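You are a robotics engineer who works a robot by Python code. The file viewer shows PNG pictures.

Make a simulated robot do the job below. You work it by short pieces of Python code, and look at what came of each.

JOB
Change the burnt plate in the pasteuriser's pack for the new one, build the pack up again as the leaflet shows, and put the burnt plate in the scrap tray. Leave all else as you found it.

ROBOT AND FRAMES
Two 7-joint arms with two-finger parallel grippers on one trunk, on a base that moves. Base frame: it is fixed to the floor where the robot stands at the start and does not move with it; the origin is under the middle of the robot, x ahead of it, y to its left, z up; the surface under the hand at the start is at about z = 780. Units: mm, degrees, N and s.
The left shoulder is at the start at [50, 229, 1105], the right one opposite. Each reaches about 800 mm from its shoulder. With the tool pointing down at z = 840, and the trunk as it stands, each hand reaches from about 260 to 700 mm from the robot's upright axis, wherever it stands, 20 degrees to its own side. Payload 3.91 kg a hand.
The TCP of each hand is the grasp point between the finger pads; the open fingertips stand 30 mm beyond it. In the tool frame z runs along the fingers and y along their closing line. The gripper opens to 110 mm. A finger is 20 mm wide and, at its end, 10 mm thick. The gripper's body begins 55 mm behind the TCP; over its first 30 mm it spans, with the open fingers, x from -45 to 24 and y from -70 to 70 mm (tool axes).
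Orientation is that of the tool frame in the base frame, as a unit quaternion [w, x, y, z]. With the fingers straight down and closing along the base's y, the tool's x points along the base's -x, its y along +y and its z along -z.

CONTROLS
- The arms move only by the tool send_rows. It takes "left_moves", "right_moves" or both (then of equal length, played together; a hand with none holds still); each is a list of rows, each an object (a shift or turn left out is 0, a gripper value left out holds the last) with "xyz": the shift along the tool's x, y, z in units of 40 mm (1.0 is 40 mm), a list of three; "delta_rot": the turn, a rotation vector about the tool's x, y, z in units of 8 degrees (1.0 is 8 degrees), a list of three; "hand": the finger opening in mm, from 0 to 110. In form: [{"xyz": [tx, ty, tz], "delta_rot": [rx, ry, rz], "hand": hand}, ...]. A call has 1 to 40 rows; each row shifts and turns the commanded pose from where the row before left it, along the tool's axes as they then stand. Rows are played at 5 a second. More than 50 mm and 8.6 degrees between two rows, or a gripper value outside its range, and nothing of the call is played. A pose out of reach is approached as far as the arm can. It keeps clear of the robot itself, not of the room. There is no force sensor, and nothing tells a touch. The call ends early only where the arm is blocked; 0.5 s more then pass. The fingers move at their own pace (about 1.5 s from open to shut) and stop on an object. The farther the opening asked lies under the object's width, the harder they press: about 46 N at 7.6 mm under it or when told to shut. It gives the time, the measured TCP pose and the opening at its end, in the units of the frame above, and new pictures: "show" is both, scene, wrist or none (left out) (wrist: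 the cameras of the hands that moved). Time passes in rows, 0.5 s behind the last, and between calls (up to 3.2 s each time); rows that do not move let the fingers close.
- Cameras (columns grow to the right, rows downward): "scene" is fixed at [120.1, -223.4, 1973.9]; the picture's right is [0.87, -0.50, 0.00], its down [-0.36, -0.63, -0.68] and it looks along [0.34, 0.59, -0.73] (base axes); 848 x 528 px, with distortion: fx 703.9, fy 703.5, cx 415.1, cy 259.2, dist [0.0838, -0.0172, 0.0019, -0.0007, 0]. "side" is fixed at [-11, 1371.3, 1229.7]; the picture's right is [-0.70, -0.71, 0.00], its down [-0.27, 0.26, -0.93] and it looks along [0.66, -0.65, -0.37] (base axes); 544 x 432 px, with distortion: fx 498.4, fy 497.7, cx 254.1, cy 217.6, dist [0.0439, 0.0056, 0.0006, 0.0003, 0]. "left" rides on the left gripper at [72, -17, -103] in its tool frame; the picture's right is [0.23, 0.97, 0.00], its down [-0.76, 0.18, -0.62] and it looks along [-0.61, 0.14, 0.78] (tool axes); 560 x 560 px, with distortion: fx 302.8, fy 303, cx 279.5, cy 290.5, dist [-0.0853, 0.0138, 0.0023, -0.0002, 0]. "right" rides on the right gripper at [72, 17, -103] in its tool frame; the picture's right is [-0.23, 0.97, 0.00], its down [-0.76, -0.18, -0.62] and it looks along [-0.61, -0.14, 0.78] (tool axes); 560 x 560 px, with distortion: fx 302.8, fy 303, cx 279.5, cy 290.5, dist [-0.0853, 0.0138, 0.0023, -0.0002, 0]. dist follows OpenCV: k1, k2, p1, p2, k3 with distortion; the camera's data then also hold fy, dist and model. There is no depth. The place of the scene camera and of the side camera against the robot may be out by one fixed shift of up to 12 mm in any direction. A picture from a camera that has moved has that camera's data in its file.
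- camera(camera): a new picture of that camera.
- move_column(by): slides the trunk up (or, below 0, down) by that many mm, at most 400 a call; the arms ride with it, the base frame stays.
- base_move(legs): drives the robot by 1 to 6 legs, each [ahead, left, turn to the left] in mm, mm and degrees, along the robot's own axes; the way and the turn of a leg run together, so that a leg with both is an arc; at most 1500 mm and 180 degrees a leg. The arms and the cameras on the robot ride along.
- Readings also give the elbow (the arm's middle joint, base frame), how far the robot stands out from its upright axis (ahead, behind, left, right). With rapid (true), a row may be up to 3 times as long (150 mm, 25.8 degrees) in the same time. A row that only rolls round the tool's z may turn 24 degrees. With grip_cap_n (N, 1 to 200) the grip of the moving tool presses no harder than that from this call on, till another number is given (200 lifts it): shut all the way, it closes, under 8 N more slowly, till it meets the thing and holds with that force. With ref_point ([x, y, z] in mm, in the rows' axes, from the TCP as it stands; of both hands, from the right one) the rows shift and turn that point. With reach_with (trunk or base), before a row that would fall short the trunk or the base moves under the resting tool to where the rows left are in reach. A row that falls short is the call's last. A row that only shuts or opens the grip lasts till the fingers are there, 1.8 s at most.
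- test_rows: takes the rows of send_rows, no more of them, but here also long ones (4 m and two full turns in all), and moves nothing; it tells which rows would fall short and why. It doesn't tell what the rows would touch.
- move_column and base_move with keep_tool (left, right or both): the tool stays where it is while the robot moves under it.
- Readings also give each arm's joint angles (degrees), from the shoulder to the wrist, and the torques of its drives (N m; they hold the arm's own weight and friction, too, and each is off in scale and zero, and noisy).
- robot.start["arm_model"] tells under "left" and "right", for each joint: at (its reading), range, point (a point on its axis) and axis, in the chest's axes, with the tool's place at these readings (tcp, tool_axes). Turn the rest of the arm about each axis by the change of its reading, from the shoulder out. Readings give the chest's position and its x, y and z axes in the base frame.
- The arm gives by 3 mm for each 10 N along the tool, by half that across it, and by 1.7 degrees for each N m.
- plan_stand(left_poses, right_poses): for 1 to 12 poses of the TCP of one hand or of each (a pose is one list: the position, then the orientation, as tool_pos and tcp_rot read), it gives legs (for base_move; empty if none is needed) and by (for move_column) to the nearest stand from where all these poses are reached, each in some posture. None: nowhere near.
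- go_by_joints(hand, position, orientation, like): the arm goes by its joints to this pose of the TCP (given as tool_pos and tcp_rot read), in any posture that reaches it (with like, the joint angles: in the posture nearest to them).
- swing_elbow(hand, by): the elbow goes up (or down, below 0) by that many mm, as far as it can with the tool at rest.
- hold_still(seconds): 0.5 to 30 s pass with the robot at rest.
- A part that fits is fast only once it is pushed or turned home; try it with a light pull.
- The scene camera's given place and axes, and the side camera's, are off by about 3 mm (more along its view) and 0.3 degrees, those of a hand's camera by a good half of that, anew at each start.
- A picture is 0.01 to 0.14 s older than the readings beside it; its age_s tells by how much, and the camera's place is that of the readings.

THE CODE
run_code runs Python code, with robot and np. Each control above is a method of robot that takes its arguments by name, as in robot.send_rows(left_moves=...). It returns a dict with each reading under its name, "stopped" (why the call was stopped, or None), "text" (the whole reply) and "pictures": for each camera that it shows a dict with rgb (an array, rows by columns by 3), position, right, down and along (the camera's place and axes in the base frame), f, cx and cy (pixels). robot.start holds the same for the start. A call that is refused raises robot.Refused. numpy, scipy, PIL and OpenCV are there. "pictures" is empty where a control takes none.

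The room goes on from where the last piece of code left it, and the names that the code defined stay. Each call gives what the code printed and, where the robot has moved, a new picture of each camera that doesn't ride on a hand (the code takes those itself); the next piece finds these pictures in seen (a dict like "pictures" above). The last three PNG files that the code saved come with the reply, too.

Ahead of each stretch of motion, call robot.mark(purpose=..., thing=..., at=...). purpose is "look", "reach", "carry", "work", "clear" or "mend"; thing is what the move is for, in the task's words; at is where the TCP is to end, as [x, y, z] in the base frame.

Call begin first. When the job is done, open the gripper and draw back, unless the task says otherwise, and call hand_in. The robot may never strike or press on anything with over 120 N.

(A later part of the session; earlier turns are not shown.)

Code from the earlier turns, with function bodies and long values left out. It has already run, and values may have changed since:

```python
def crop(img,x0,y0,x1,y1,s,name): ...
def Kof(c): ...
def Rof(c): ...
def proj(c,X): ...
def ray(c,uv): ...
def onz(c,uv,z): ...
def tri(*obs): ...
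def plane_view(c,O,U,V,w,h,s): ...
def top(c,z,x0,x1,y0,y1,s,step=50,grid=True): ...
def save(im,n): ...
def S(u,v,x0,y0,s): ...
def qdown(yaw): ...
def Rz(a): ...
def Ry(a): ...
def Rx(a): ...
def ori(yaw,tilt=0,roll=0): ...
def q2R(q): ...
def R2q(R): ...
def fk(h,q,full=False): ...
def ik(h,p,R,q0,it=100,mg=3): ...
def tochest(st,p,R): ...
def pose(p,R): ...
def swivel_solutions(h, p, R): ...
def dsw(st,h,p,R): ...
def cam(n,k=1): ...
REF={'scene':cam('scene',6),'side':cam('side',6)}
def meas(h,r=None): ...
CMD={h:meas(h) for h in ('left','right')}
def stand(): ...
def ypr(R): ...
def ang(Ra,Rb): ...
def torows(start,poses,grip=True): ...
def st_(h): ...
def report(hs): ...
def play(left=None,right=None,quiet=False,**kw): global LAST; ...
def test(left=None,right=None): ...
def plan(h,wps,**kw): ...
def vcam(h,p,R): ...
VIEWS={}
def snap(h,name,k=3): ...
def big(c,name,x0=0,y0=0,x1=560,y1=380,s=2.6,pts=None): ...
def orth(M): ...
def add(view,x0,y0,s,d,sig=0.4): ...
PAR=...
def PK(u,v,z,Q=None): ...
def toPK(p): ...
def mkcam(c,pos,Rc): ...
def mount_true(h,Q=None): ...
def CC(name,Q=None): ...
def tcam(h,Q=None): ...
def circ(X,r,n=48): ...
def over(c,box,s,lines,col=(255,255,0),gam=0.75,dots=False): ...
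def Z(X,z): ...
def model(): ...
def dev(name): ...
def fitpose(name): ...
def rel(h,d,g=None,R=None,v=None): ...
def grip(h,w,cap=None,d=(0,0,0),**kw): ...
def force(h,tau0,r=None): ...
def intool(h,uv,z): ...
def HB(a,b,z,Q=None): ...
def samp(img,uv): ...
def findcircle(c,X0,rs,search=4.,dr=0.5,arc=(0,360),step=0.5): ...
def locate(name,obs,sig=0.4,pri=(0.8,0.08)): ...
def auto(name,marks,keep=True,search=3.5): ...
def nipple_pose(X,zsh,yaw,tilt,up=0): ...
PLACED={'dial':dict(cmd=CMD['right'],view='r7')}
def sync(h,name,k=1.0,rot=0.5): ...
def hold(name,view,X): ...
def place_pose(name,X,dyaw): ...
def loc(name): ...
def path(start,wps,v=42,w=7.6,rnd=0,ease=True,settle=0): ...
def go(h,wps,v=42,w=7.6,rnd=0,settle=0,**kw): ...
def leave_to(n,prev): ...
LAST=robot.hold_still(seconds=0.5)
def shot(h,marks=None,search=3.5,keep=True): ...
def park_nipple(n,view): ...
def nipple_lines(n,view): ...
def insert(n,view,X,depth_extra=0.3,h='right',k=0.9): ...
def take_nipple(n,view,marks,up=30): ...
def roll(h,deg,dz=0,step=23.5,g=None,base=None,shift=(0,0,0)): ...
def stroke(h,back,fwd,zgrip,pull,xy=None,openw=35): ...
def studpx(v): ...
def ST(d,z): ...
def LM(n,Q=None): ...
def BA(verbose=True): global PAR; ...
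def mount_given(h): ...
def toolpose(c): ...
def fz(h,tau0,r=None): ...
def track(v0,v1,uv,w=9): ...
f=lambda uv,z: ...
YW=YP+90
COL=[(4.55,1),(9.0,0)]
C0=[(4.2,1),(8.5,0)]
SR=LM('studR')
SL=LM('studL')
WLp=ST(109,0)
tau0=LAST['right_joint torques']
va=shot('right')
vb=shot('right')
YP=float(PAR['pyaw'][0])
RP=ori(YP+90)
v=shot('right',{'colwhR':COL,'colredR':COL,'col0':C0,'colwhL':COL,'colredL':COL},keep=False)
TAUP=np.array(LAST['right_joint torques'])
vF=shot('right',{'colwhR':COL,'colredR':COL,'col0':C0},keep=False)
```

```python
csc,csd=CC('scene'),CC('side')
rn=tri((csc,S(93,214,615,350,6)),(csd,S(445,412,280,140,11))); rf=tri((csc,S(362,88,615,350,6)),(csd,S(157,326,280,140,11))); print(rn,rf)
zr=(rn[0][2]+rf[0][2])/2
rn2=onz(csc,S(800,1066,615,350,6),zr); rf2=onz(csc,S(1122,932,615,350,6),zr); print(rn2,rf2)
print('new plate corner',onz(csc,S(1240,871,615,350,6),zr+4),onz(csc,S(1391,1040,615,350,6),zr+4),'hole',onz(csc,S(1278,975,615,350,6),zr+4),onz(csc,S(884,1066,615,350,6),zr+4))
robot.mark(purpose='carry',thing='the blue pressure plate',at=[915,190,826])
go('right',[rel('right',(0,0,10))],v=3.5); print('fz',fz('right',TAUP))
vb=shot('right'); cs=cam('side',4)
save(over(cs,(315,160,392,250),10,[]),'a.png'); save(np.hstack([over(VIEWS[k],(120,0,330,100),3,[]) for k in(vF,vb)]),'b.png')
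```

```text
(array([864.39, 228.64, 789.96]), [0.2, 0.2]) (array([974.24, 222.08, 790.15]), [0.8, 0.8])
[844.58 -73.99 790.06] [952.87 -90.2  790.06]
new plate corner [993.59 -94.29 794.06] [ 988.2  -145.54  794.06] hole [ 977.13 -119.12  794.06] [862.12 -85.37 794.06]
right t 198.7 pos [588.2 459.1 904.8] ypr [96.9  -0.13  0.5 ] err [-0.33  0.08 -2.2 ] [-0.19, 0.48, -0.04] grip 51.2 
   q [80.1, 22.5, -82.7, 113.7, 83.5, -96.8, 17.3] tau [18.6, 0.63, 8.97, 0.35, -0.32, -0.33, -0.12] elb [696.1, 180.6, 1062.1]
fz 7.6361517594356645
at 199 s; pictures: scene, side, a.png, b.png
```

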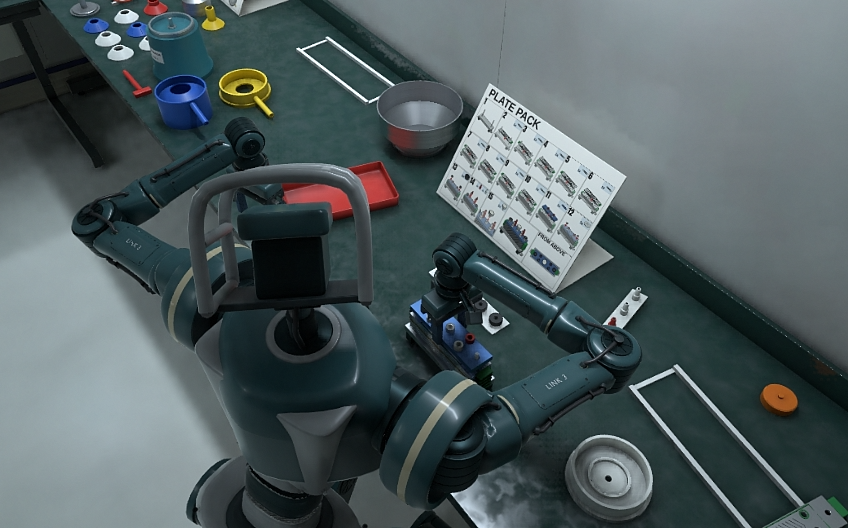

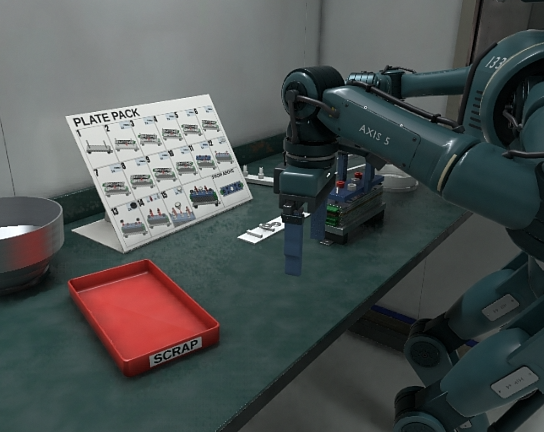

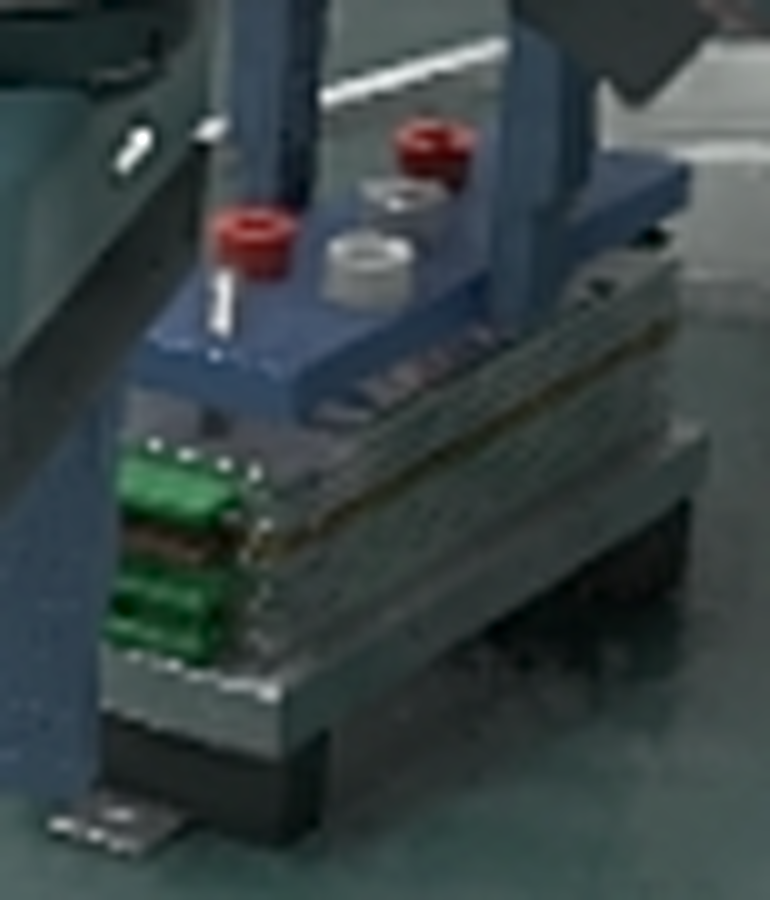

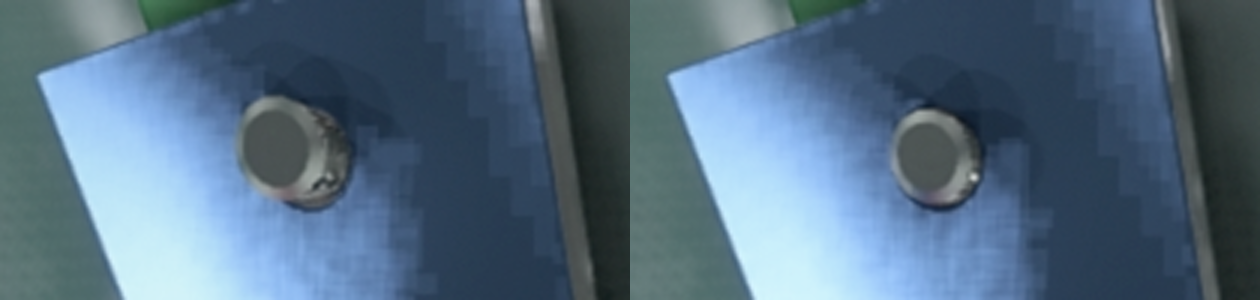

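```python
R0=(rn[0]+rf[0])/2; R1=(rn2+rf2)/2; RU=(R1-R0); RU[2]=0; RU/=np.linalg.norm(RU); YR=float(np.degrees(np.arctan2(RU[0],-RU[1]))); print(R0,YR)
def RK(d,z): return Z(R0+RU*d,z)
RR=ori(YR)
SLOT={'blue':40,9:115,8:190,7:265}
def to_rack(d,zend):
    z=CMD['right'][0][2]
    return [(Z(CMD['right'][0],max(z,936)),None,None,8),(Z(CMD['right'][0],955),None,None,20),(Z(PK(-40,110,0),958),ori(YP+55)),(RK(d,900)+[-15,15,0],ori(YR+4)),(RK(d,868),RR),(RK(d,zend),RR,None,20)]
ps=plan('right',to_rack(40,830),rnd=0.8); test(right=ps)
play(right=ps)
v=shot('right'); dev(v); tau0=LAST['right_joint torques']
rail=[np.array([Z(a+(b-a)*t,790) for t in np.linspace(0,1,30)]) for a,b in((rn[0],rn2),(rf[0],rf2))]
save(over(CC(v),(0,0,560,350),2.6,rail,dots=True),'a.png')
```

```text
[919.31 225.36 790.06] -3.83065087851112
right 22 every row is in reach
right t 203.4 pos [915.7 184.8 831.8] ypr [-3.67 -0.11 -0.12] err [-0.94 -0.65  1.8 ] [-0.11, 0.12, 0.16] grip 51.2 
   q [72.6, 51.7, -77.4, 65.0, 80.7, -84.6, 40.2] tau [18.5, 2.11, 7.91, 1.49, 0.2, -0.04, -0.11] elb [666.7, 20.3, 1053.2]
r67 campose [916.57 183.2  831.22] -cmd [-0.07 -2.25  1.22] [-0.2   0.08  0.11] | read-campose [-0.87  1.6   0.58] [0.09 0.04 0.05]
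at 203 s; pictures: scene, side, a.png
```

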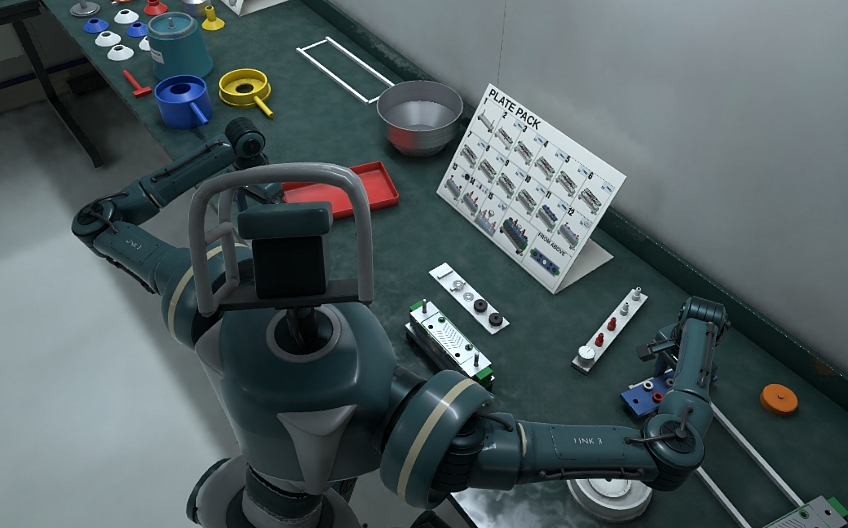

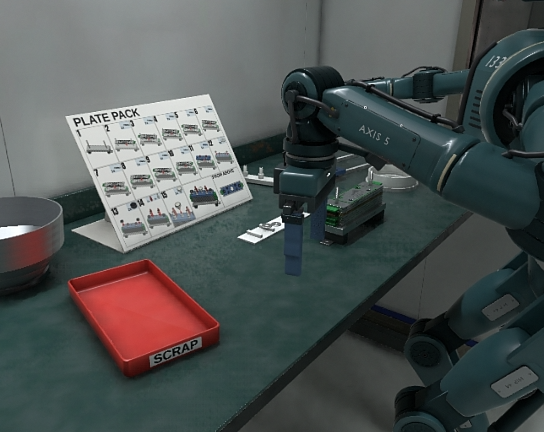

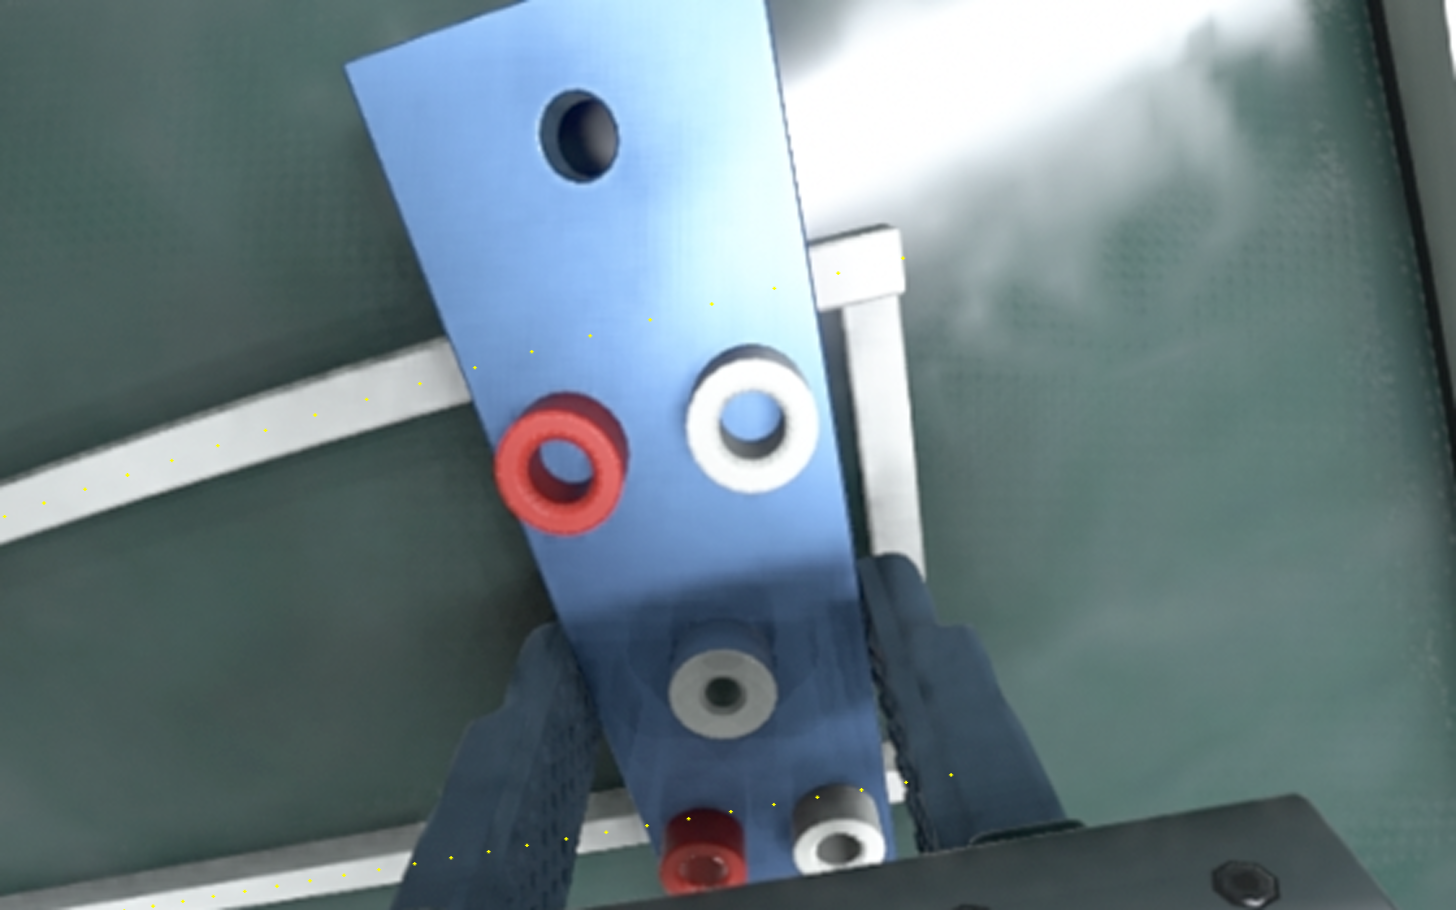

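```python
go('right',[rel('right',(0,0,-9.5))],v=3.5); F=fz('right',tau0); print('fz',F)
if F>-4:
    go('right',[rel('right',(0,0,-1.8))],v=2); F=fz('right',tau0); print('fz',F)
va=shot('right'); print(toolpose(VIEWS[va])[0])
PLACED['blue']=dict(cmd=CMD['right'],read=meas('right'),view=va)
assert F<-3
def from_rack(zend):
    p=CMD['right'][0]
    return [rel('right',(0,0,38),v=25),(Z(p,915)+[-25,20,0],ori(YR+8),64),(Z(PK(-25,70,0),962),ori(YP+70),64),(PK(0,0,945),RP,64),(PK(0,0,zend),RP,64,20)]
robot.mark(purpose='clear',thing='the blue pressure plate',at=list(CMD['right'][0]))
grip('right',61,quiet=True)
robot.mark(purpose='reach',thing='the top plate',at=list(PK(0,0,890)))
go('right',from_rack(908),rnd=0.8,settle=1)
v=shot('right'); dev(v)
save(over(CC(v),(100,0,460,350),3.6,[circ(SL,3,12),circ(SR,3,12)]+[np.array([Z(LM(n),861)]) for n in('cNR','cFR','cNL','cFL')],dots=True,gam=1.1),'a.png')
```

```text
right t 204.4 pos [916.1 186.6 821.7] ypr [-3.55 -0.11 -0.23] err [-0.54  1.15  1.2 ] [-0.23, 0.12, 0.28] grip 51.2 
   q [71.7, 51.0, -77.4, 64.1, 80.5, -83.6, 39.9] tau [18.19, 2.61, 7.44, 1.26, 0.19, -0.23, -0.15] elb [669.0, 28.0, 1049.6]
fz -0.810139228746273
right t 204.7 pos [916.  186.5 821.6] ypr [-3.55 -0.11 -0.12] err [-0.64  1.05  2.9 ] [-0.11, 0.12, 0.28] grip 51.2 
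   q [71.7, 51.0, -77.3, 64.0, 80.5, -83.5, 39.8] tau [15.89, 2.19, 6.14, 0.99, 0.19, 0.2, -0.1] elb [669.0, 28.0, 1049.6]
fz -5.4995401790095375
[917.28 185.64 822.44]
right t 209.4 pos [588.  459.3 907. ] ypr [96.73 -0.1  -0.24] err [-0.53  0.28 -1.  ] [-0.07, -0.25, -0.2] grip 64.4 
   q [83.9, 22.3, -84.1, 114.2, 86.1, -95.8, 18.6] tau [15.57, 0.37, 6.9, 1.06, 0.11, 0.0, -0.05] elb [698.2, 179.3, 1070.3]
r69 campose [586.89 459.08 907.43] -cmd [-1.65  0.07 -0.57] [-0.19 -0.23 -0.3 ] | read-campose [ 1.11  0.22 -0.43] [ 0.13 -0.01  0.1 ]
at 209 s; pictures: scene, side, a.png
```

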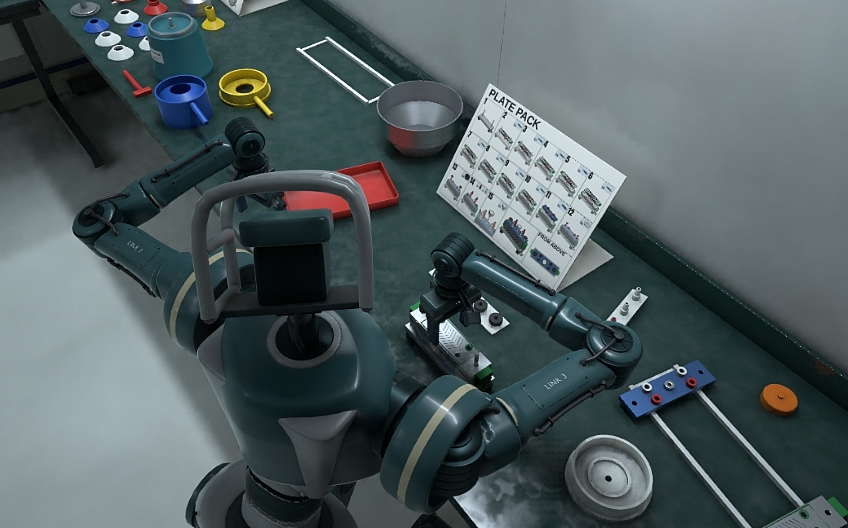

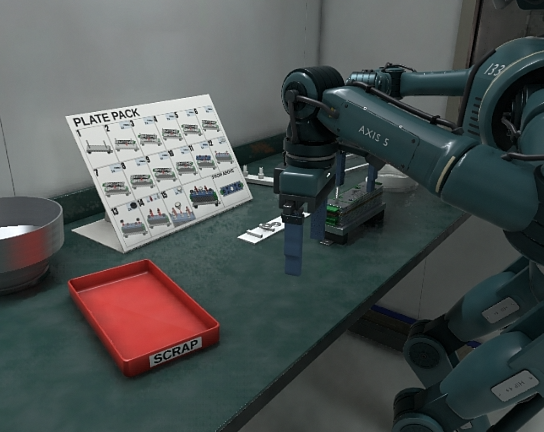

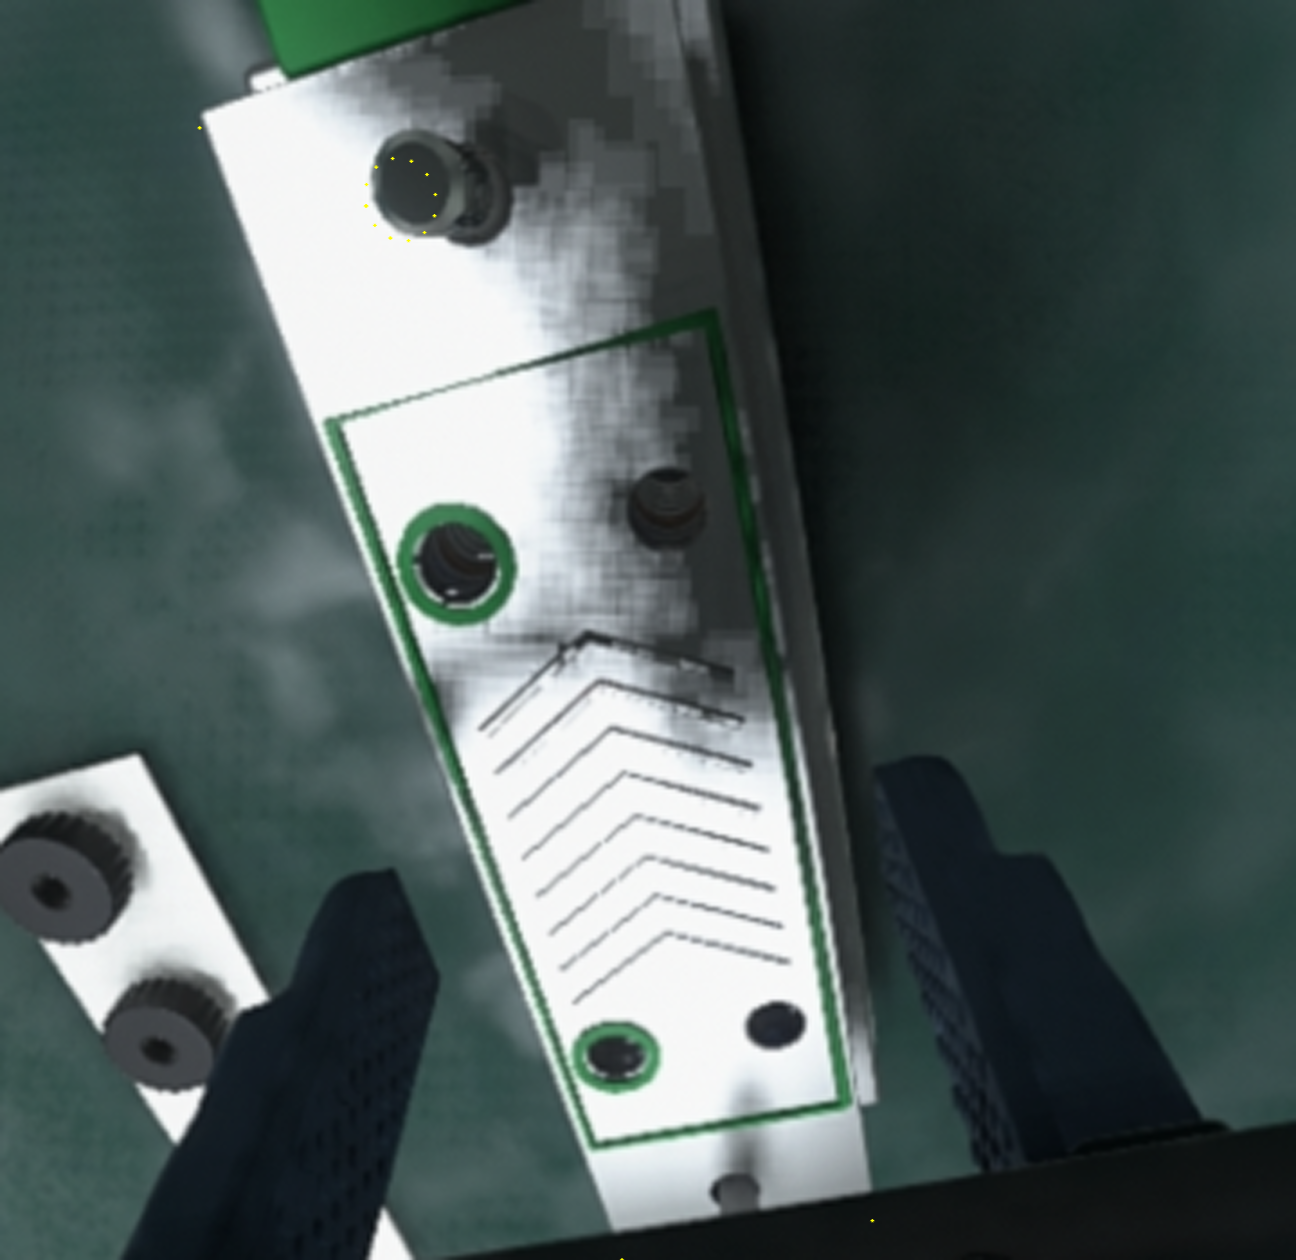

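```python
def ZT(k): return 861.5-5.0*(9-k)
PORT=[(5.0,1)]
def plate_fit(view,ztop,C=None,yaw=None,ports=((-42,14),(-42,-14),(42,14),(42,-14)),search=3.5,show=None):
    """tool pose against a plate that lies at C, yaw (long axis u as in the pack)"""
    C=PK(0,0,0) if C is None else C; yaw=YP if yaw is None else yaw
    W=lambda u,v_:np.array([C[0],C[1],ztop])+Rz(yaw)@[v_,u,0]
    c=CC(view); obs=[]
    for u,v_ in ports:
        X,s=findcircle(c,W(u,v_),PORT,search,dr=0.45); obs.append((W(u,v_),proj(c,X)[0])); print('  ',(u,v_),(X-W(u,v_))[:2],round(s,2),end='')
    print(); p,R=locate(view,obs,sig=0.3,pri=(1.5,0.1) if VIEWS[view]['hand']=='left' else (1.0,0.1))
    print('  plate centre in tool',R.T@(W(0,0)-p))
    if show: save(over(VIEWS[view]['cc'],(100,0,460,350),3,[circ(W(u,v_),5,16) for u,v_ in ports]+[circ(W(s_*80,0),5,16) for s_ in(-1,1)]+[np.array([W(u,s_*26) for u in range(-95,96,10)]) for s_ in(-1,1)],dots=True,gam=.9),show)
    return p,R
plate_fit(v,ZT(9)); sync('right',v,0.85)
go('right',[(PK(0,0,ZT(9)+29.3+0.8),RP,61)],v=6)
v=shot('right'); p,R=plate_fit(v,ZT(9),show='a.png')
```

```text
(-42, 14) [-0.6 -0.9] 2.34   (-42, -14) [-0.7 -1. ] 1.8   (42, 14) [-0.6 -0.6] 1.64   (42, -14) [-0.7 -0.4] 2.88
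r69 tool [587.58 460.16 906.76] [96.65 -0.23 -0.22] shift [ 0.14  0.97 -0.46] -cmd [-0.95  1.14 -1.24] res px [-0.1, -0.0, 0.0, 0.2, 0.0, 0.1, 0.0, -0.2]
  plate centre in tool [ 1.06 -0.64 45.26]
right t 210.7 pos [587.9 459.9 892.4] ypr [97.06  0.17  0.15] err [-0.63  0.88  0.8 ] [0.15, 0.17, 0.13] grip 62.2 
   q [82.2, 22.8, -85.2, 114.1, 84.2, -94.3, 17.7] tau [15.04, -0.41, 7.01, 1.38, 0.08, 0.04, 0.05] elb [697.7, 179.5, 1058.5]
   (-42, 14) [ 0.3 -0.3] 2.19   (-42, -14) [ 0.4 -0.5] 1.65   (42, 14) [0.6 0.1] 1.69   (42, -14) [0.4 0. ] 3.01
r70 tool [588.43 459.52 891.2 ] [96.95  0.17  0.15] shift [ 0.07  0.06 -0.83] -cmd [-0.11  0.5  -0.4 ] res px [-0.4, -0.1, 0.1, 0.3, 0.2, -0.2, 0.1, -0.1]
  plate centre in tool [ 0.6  -0.13 29.7 ]
at 211 s; pictures: scene, side, a.png
```

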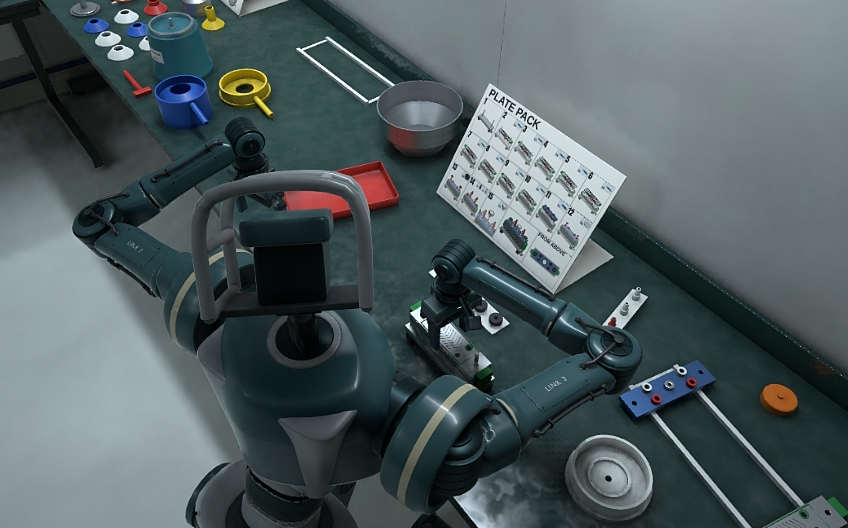

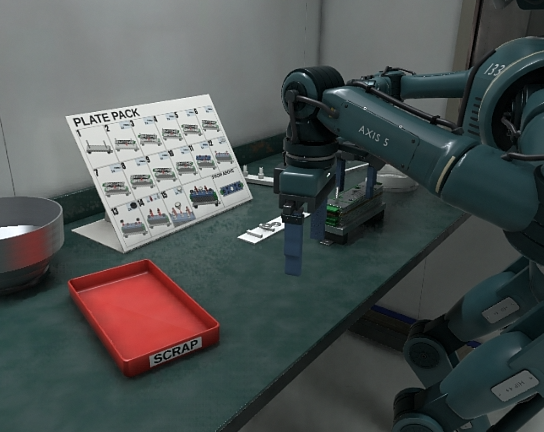

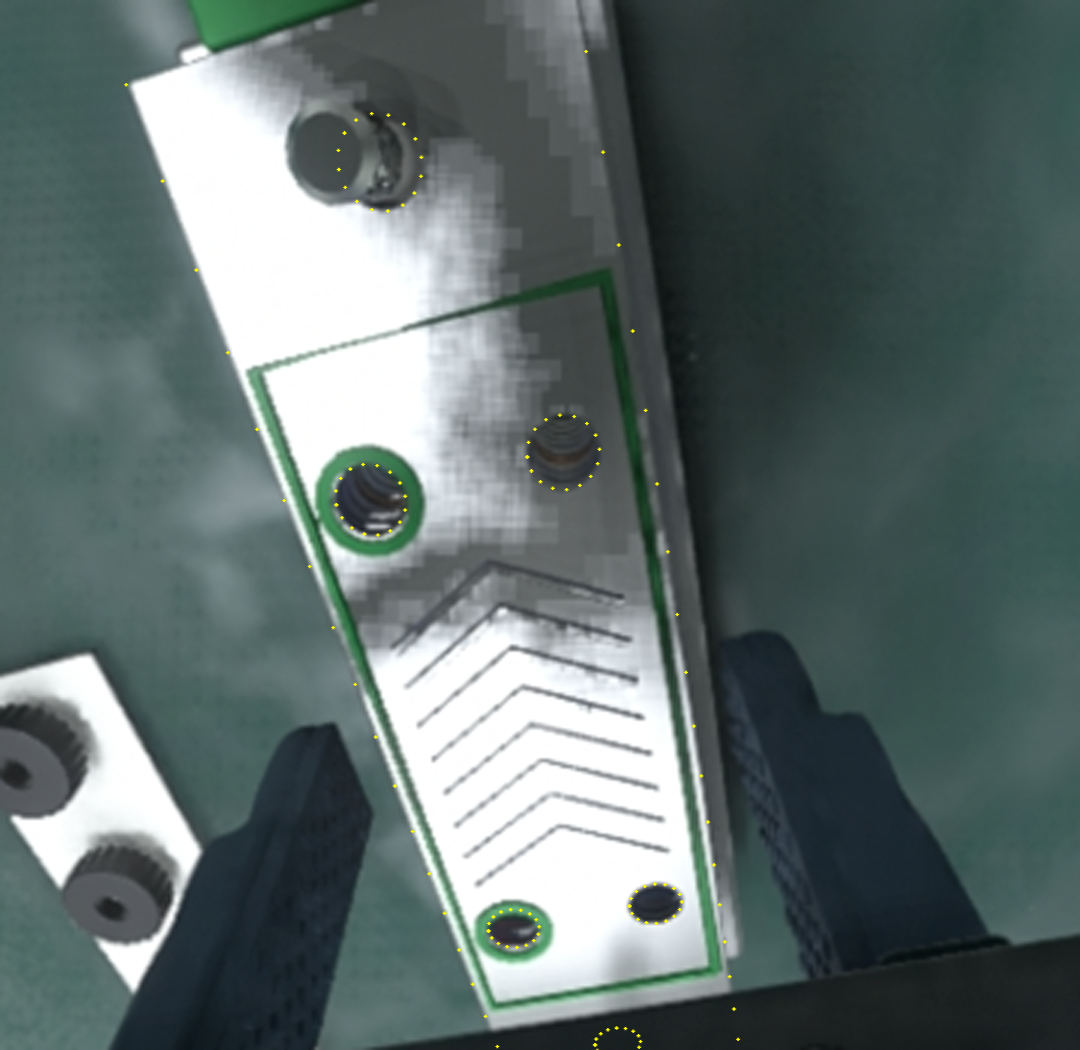

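```python
def pinch_and_lift(h,k,view,cap=35,target=29.3):
    p,R=VIEWS[view]['fit']; d=PK(0,0,ZT(k)+target)-p; print('corr',d)
    d[:2]*=0.7
    if np.linalg.norm(d)>0.7 or abs(d[2])>0.45: grip(h,0,cap,d=d,quiet=True)
    else: grip(h,0,cap,quiet=True)
    tau=np.array(LAST[h+'_joint torques']); print('width',LAST[h+'_grip_width'])
    va=shot(h); plate_fit(va,ZT(k))
    go(h,[rel(h,(0,0,11))],v=4); print('fz',fz(h,tau))
    vb=shot(h); cs=cam('side',4)
    save(over(cs,(315,160,392,250),9,[]),'a.png'); save(np.hstack([over(VIEWS[k_],(100,0,460,350),2,[],gam=.9) for k_ in(va,vb)]),'b.png')
    return va,vb
robot.mark(purpose='carry',thing='the top plate',at=list(RK(SLOT[9],823)))
va,vb=pinch_and_lift('right',9,v); GV={9:va}
```

```text
corr [ 0.11 -0.5  -0.4 ]
width 51.2
   (-42, 14) [ 0.3 -0.2] 2.12   (-42, -14) [ 0.3 -0.7] 1.41   (42, 14) [0.5 0.2] 1.7   (42, -14) [0.2 0.2] 2.99
r71 tool [588.47 459.72 890.79] [96.94  0.18  0.18] shift [ 0.2   0.21 -1.14] -cmd [-0.07  0.7  -0.81] res px [-0.4, -0.4, 0.2, 0.7, 0.2, -0.1, -0.0, -0.1]
  plate centre in tool [ 0.8  -0.07 29.29]
right t 212.6 pos [588.3 459.5 903.2] ypr [97.06  0.26  0.23] err [-0.23  0.48  0.6 ] [0.23, 0.26, 0.13] grip 51.1 
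   q [83.1, 22.9, -84.2, 114.3, 85.6, -95.2, 17.8] tau [16.49, -0.39, 7.71, 0.8, 0.15, -0.19, 0.0] elb [697.5, 179.2, 1064.6]
fz 2.216417834844514
at 213 s; pictures: scene, side, a.png, b.png
```

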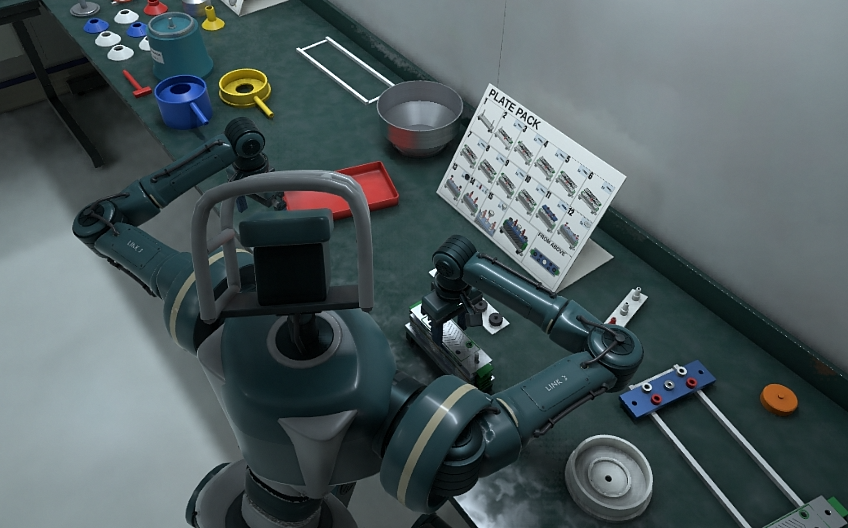

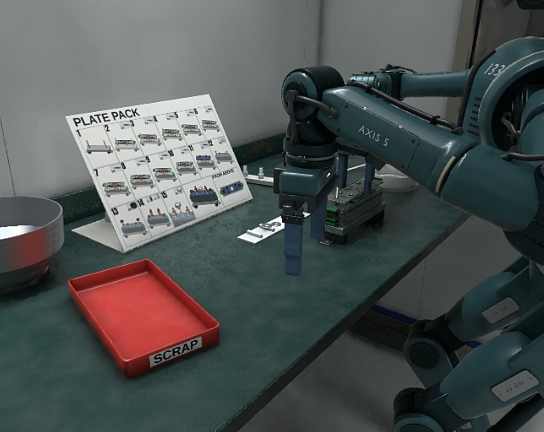

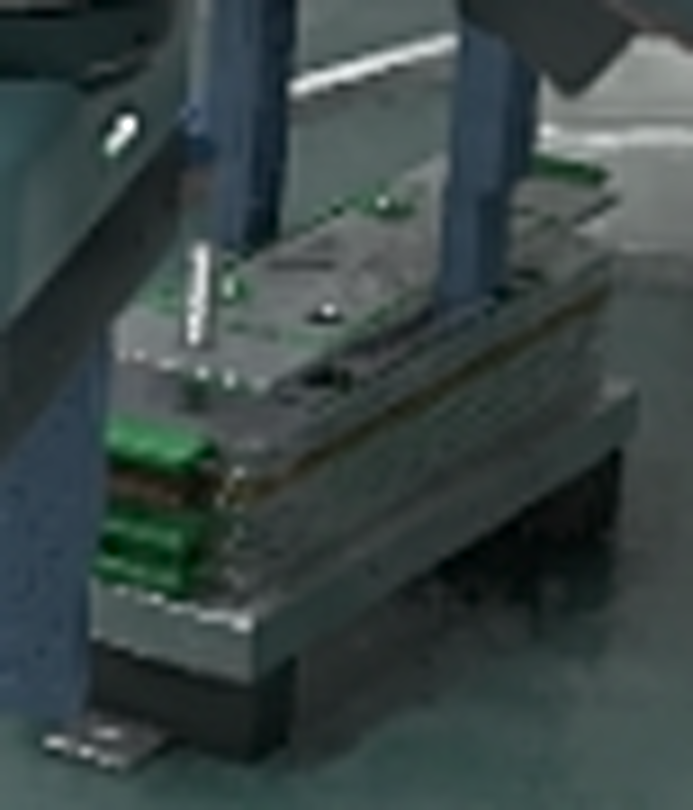

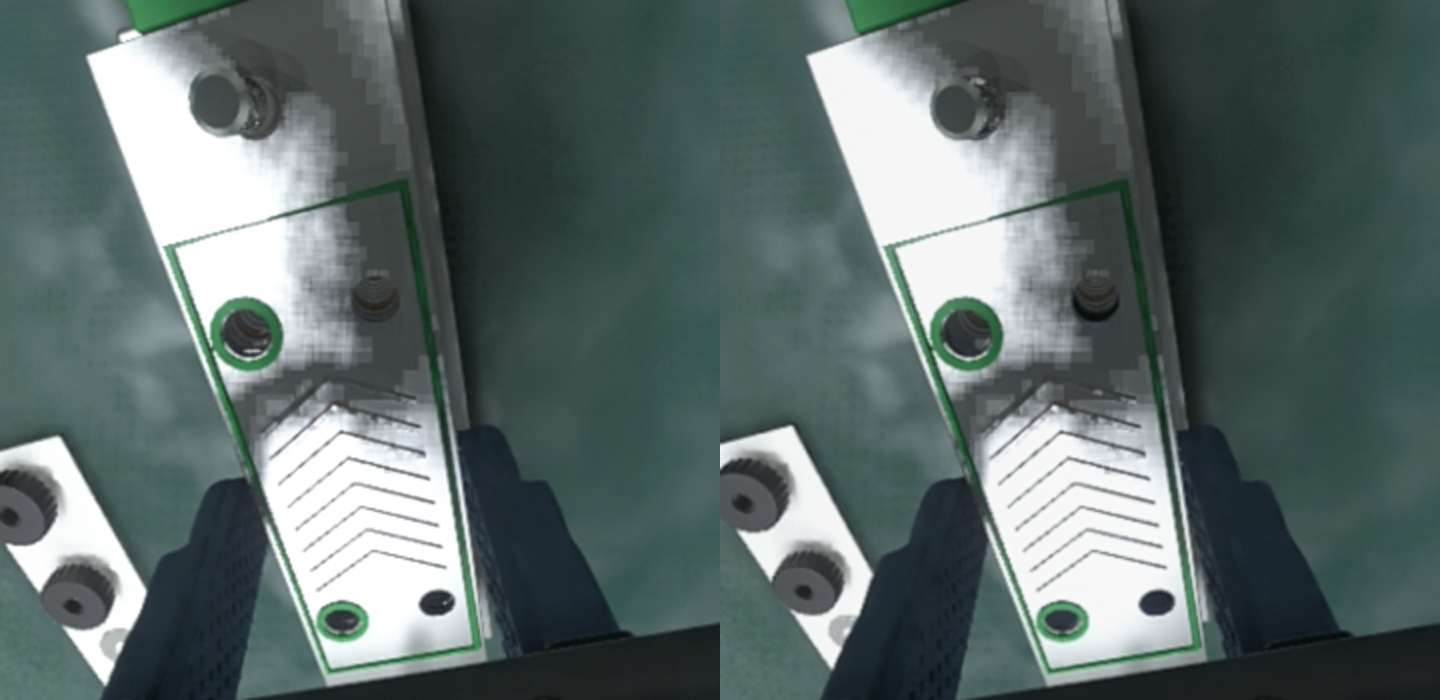

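```python
def lay_on_rack(k,name):
    go('right',to_rack(SLOT[k],831),rnd=0.8,quiet=True)
    v=shot('right'); p,R=toolpose(VIEWS[v]); p=(p+VIEWS[v]['tcp'][0])/2; tau0=LAST['right_joint torques']; print('over rack',p,p-CMD['right'][0])
    save(over(CC(v),(0,0,560,350),2,rail,dots=True),'c.png')
    go('right',[rel('right',(0,0,823.0-p[2]))],v=3.5); F=fz('right',tau0); print('fz',F)
    if F>-1.5:
        go('right',[rel('right',(0,0,-1.2))],v=2); F=fz('right',tau0); print('fz',F)
    va=shot('right'); print(toolpose(VIEWS[va])[0])
    PLACED[k]=dict(cmd=CMD['right'],read=meas('right'),view=va)
    assert F<-0.5 and LAST['right_tool_pos'][2]<826
    robot.mark(purpose='clear',thing=name,at=list(CMD['right'][0]))
    grip('right',60,quiet=True)
def next_plate(k,name):
    robot.mark(purpose='reach',thing=name,at=list(PK(0,0,ZT(k)+29.3)))
    go('right',from_rack(ZT(k)+45),rnd=0.8,settle=1,quiet=True)
    v=shot('right'); plate_fit(v,ZT(k)); sync('right',v,0.85)
    go('right',[(PK(0,0,ZT(k)+29.3+0.6),RP,61)],v=6)
    v=shot('right'); plate_fit(v,ZT(k),show='a.png'); return v
lay_on_rack(9,'the top plate')
v=next_plate(8,'the second plate')
```

```text
over rack [913.27 109.66 831.71] [ 1.64 -0.96  0.71]
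right t 218.6 pos [913.8 111.9 824.7] ypr [-3.67  0.11  0.12] err [2.17 1.28 2.41] [0.11, -0.12, 0.16] grip 51.1 
   q [75.9, 60.7, -83.3, 66.5, 85.9, -82.0, 33.3] tau [12.74, 1.87, 6.19, 1.0, 0.23, 0.17, -0.08] elb [645.4, -17.8, 1057.5]
fz -4.908838086187046
[913.79 111.54 823.65]
   (-42, 14) [ 1.1 -0.7] 3.37   (-42, -14) [ 3.7 -1.8] 1.04   (42, 14) [ 1.  -0.4] 2.66   (42, -14) [ 0.9 -0.4] 1.68
r75 tool [589.01 459.95 901.71] [96.99  0.03  0.07] shift [-0.59  1.04 -1.05] -cmd [0.48 0.93 0.21] res px [-0.6, -0.4, 5.6, 1.3, -0.2, -0.1, -0.1, -0.2]
  plate centre in tool [ 0.9   0.54 45.21]
right t 224.5 pos [589.5 458.3 888.4] ypr [97.06  0.33  0.14] err [ 0.97 -0.72  2.  ] [0.31, 0.18, 0.13] grip 61.2 
   q [81.8, 23.1, -86.3, 113.9, 83.3, -93.3, 17.3] tau [14.53, 0.55, 6.66, 1.52, 0.08, 0.04, -0.02] elb [697.2, 175.9, 1065.6]
   (-42, 14) [0.8 0.6] 3.41   (-42, -14) [2.7 3.2] 1.15   (42, 14) [0.7 1.4] 2.87   (42, -14) [0.6 1.4] 1.75
r76 tool [589.77 457.64 889.4 ] [96.88  0.16  0.16] shift [-0.37 -1.14  0.65] -cmd [ 1.24 -1.38  3.  ] res px [-0.1, 2.3, 3.3, -4.4, -0.3, 0.0, -0.6, -0.0]
  plate centre in tool [-1.42  0.97 32.91]
at 224 s; pictures: scene, side, c.png, a.png
```

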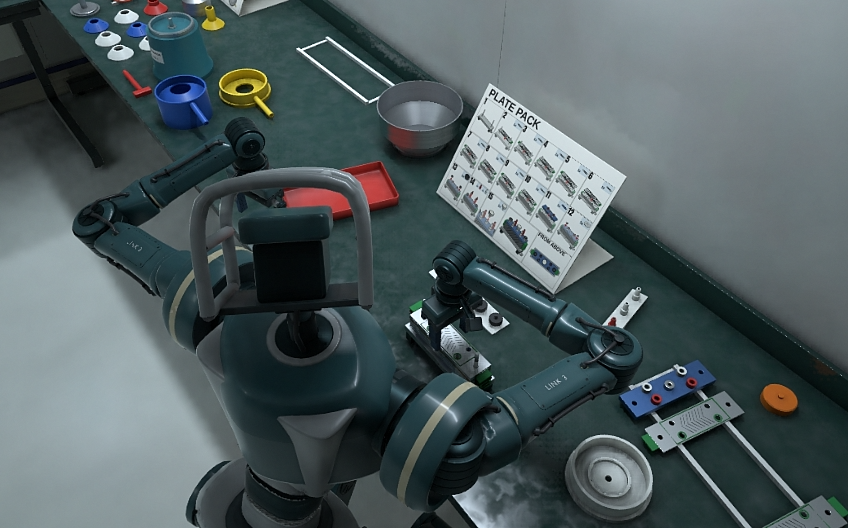

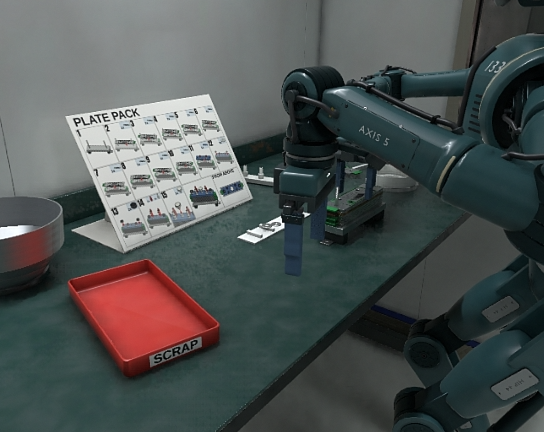

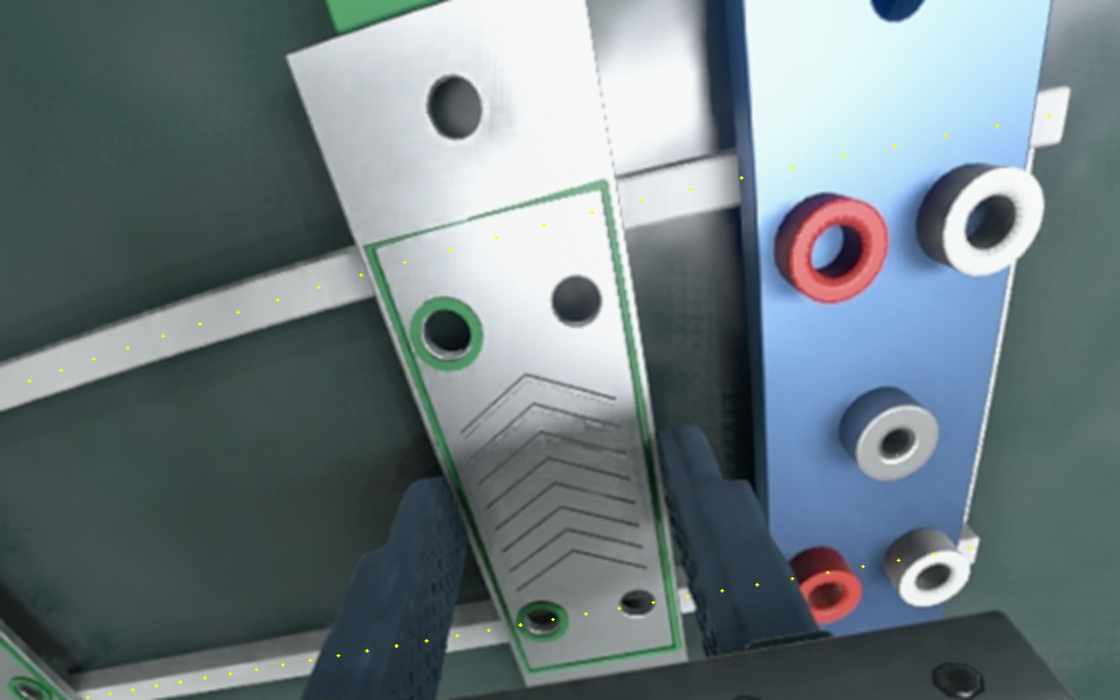

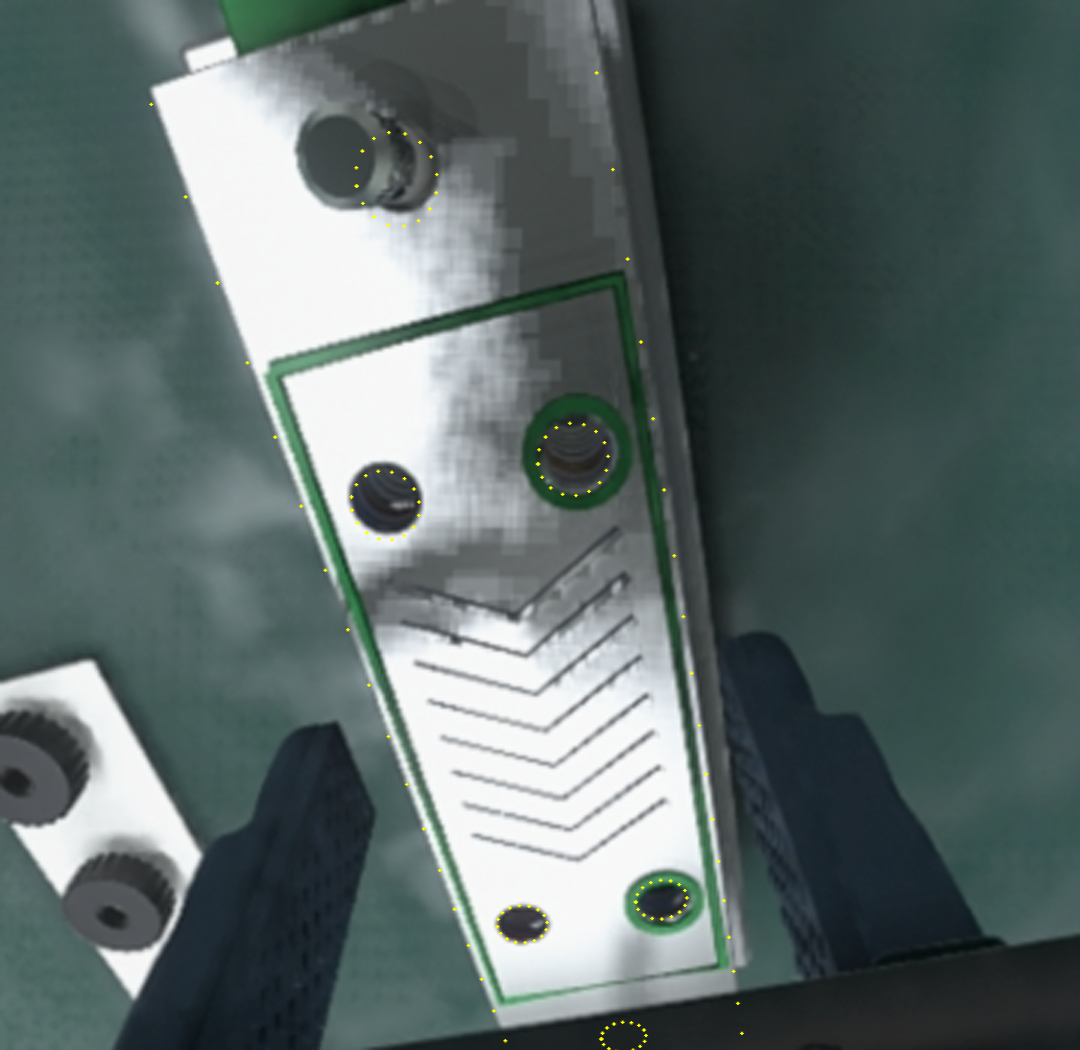

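```python
def greenimg(c):
    a=c['rgb'].astype(np.float32); g=np.clip((a[...,1]-(a[...,0]+a[...,2])/2)/(a.sum(2)/3+25),0,1)*255
    d=dict(c); d['rgb']=np.repeat(g[...,None],3,2)**2/255; return d
def ring_side(k): return 14 if k%2==1 else -14
def plate_obs(c,W,ring,ports,search=3.5):
    obs=[]; cg=greenimg(c)
    for u,v_ in ports:
        if v_==ring:
            X0=W(u,v_)+[0,0,0.6]; X,s=findcircle(cg,X0,[(7.5,-1),(5.5,1)],search,dr=0.5)
        else:
            X0=W(u,v_); X,s=findcircle(c,X0,PORT,search,dr=0.45)
        obs.append((X0,proj(c,X)[0])); print('  ',(u,v_),(X-X0)[:2],round(s,2),end='')
    print(); return obs
def plate_fit(view,ztop,C=None,yaw=None,ports=((-42,14),(-42,-14),(42,14),(42,-14)),search=3.5,show=None,ring=None,pri=None):
    C=PK(0,0,0) if C is None else C; yaw=YP if yaw is None else yaw
    if ring is None: ring=ring_side(int(round(9-(861.5-ztop)/5)))
    W=lambda u,v_:np.array([C[0],C[1],ztop])+Rz(yaw)@[v_,u,0]
    obs=plate_obs(CC(view),W,ring,ports,search)
    p,R=locate(view,obs,sig=0.3,pri=pri or ((1.5,0.1) if VIEWS[view]['hand']=='left' else (1.0,0.1)))
    print('  plate centre in tool',R.T@(W(0,0)-p))
    if show: save(over(VIEWS[view]['cc'],(100,0,460,350),3,[circ(W(u,v_),5,16) for u,v_ in ports]+[circ(W(s_*80,0),5,16) for s_ in(-1,1)]+[np.array([W(u,s_*26) for u in range(-95,96,10)]) for s_ in(-1,1)],dots=True,gam=.9),show)
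    return p,R
plate_fit(GV[9],ZT(9)); plate_fit(v,ZT(8),show='a.png')
```

```text
(-42, 14) [0.5 0. ] 6.37   (-42, -14) [ 0.3 -0.7] 1.41   (42, 14) [0.4 0.7] 4.61   (42, -14) [0.2 0.2] 2.99
r71 tool [588.48 459.68 890.55] [96.88  0.2   0.2 ] shift [ 0.21  0.17 -1.39] -cmd [-0.06  0.66 -1.05] res px [-0.2, -0.6, 0.1, 1.0, -0.0, -0.4, 0.1, 0.2]
  plate centre in tool [ 0.76 -0.08 29.04]
   (-42, 14) [0.8 0.6] 3.41   (-42, -14) [0.4 0.7] 6.14   (42, 14) [0.7 1.4] 2.87   (42, -14) [0.3 1.9] 4.76
r76 tool [590.3  459.   887.57] [97.06  0.18  0.16] shift [ 0.15  0.21 -1.18] -cmd [ 1.76 -0.02  1.17] res px [0.1, 0.1, -0.1, -0.1, 0.1, 0.3, -0.1, -0.3]
  plate centre in tool [-0.14  1.66 31.08]
at 224 s; pictures: a.png
```

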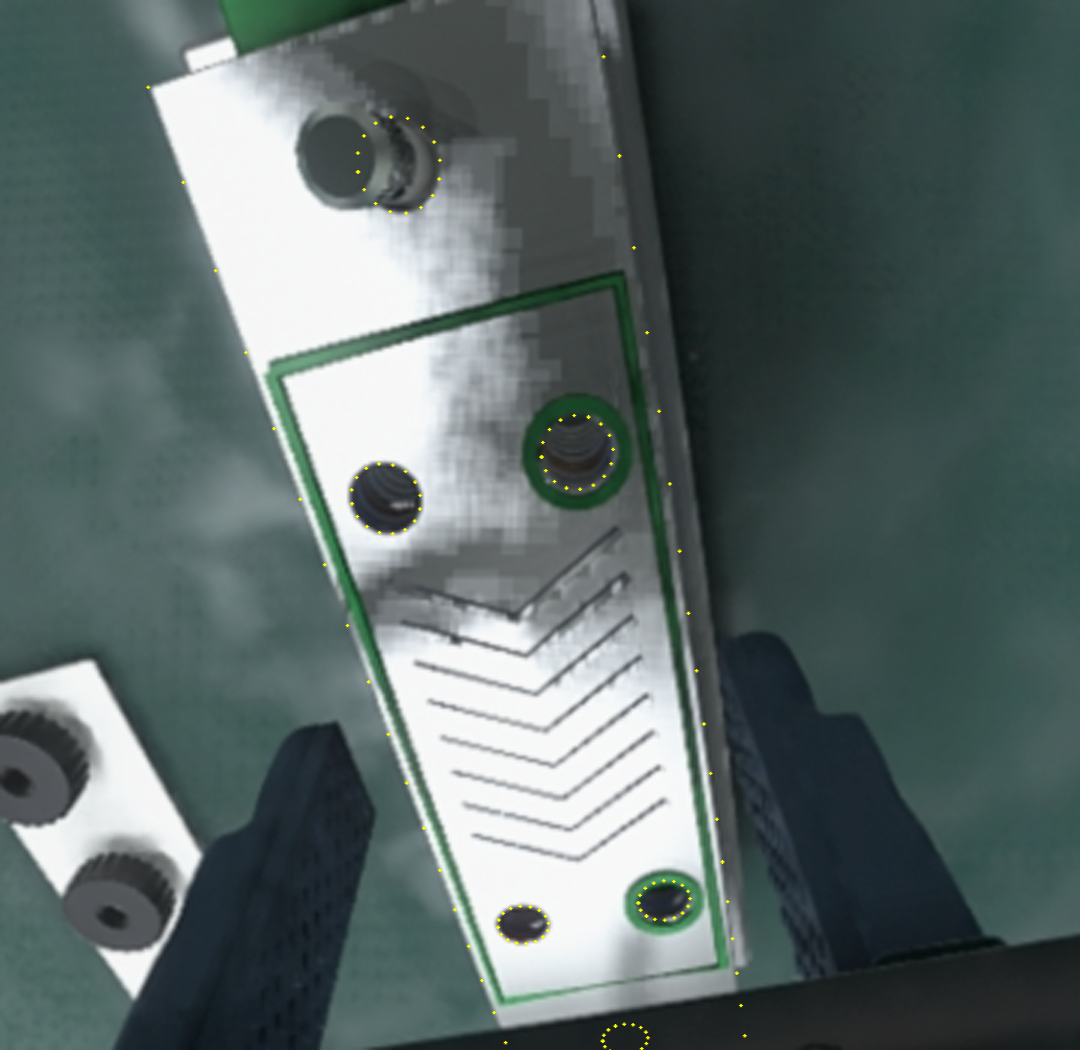

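```python
robot.mark(purpose='carry',thing='the second plate',at=list(RK(SLOT[8],823)))
va,vb=pinch_and_lift('right',8,v,target=29.2); GV[8]=va
```

```text
corr [-1.76  0.02 -1.87]
width 51.2
   (-42, 14) [ 0.2 -0.5] 3.34   (-42, -14) [ 0.1 -0.4] 6.1   (42, 14) [ 0.2 -0.2] 2.96   (42, -14) [0.  0.3] 4.72
r77 tool [588.66 458.41 885.43] [97.1   0.22  0.03] shift [-0.42  0.46 -0.48] -cmd [ 1.36 -0.62  0.91] res px [-0.0, 0.2, 0.1, -0.1, 0.0, 0.3, -0.1, -0.4]
  plate centre in tool [-0.51  0.03 28.94]
right t 226.5 pos [587.8 457.4 897.1] ypr [97.06  0.32 -0.02] err [ 0.5  -1.63  1.57] [0.32, 0.02, 0.13] grip 51.2 
   q [82.4, 23.0, -85.5, 114.5, 84.2, -94.0, 17.9] tau [16.42, -0.38, 7.65, 1.46, 0.19, -0.14, -0.09] elb [695.8, 178.7, 1066.6]
fz 2.952250009885029
at 226 s; pictures: scene, side, a.png, b.png
```

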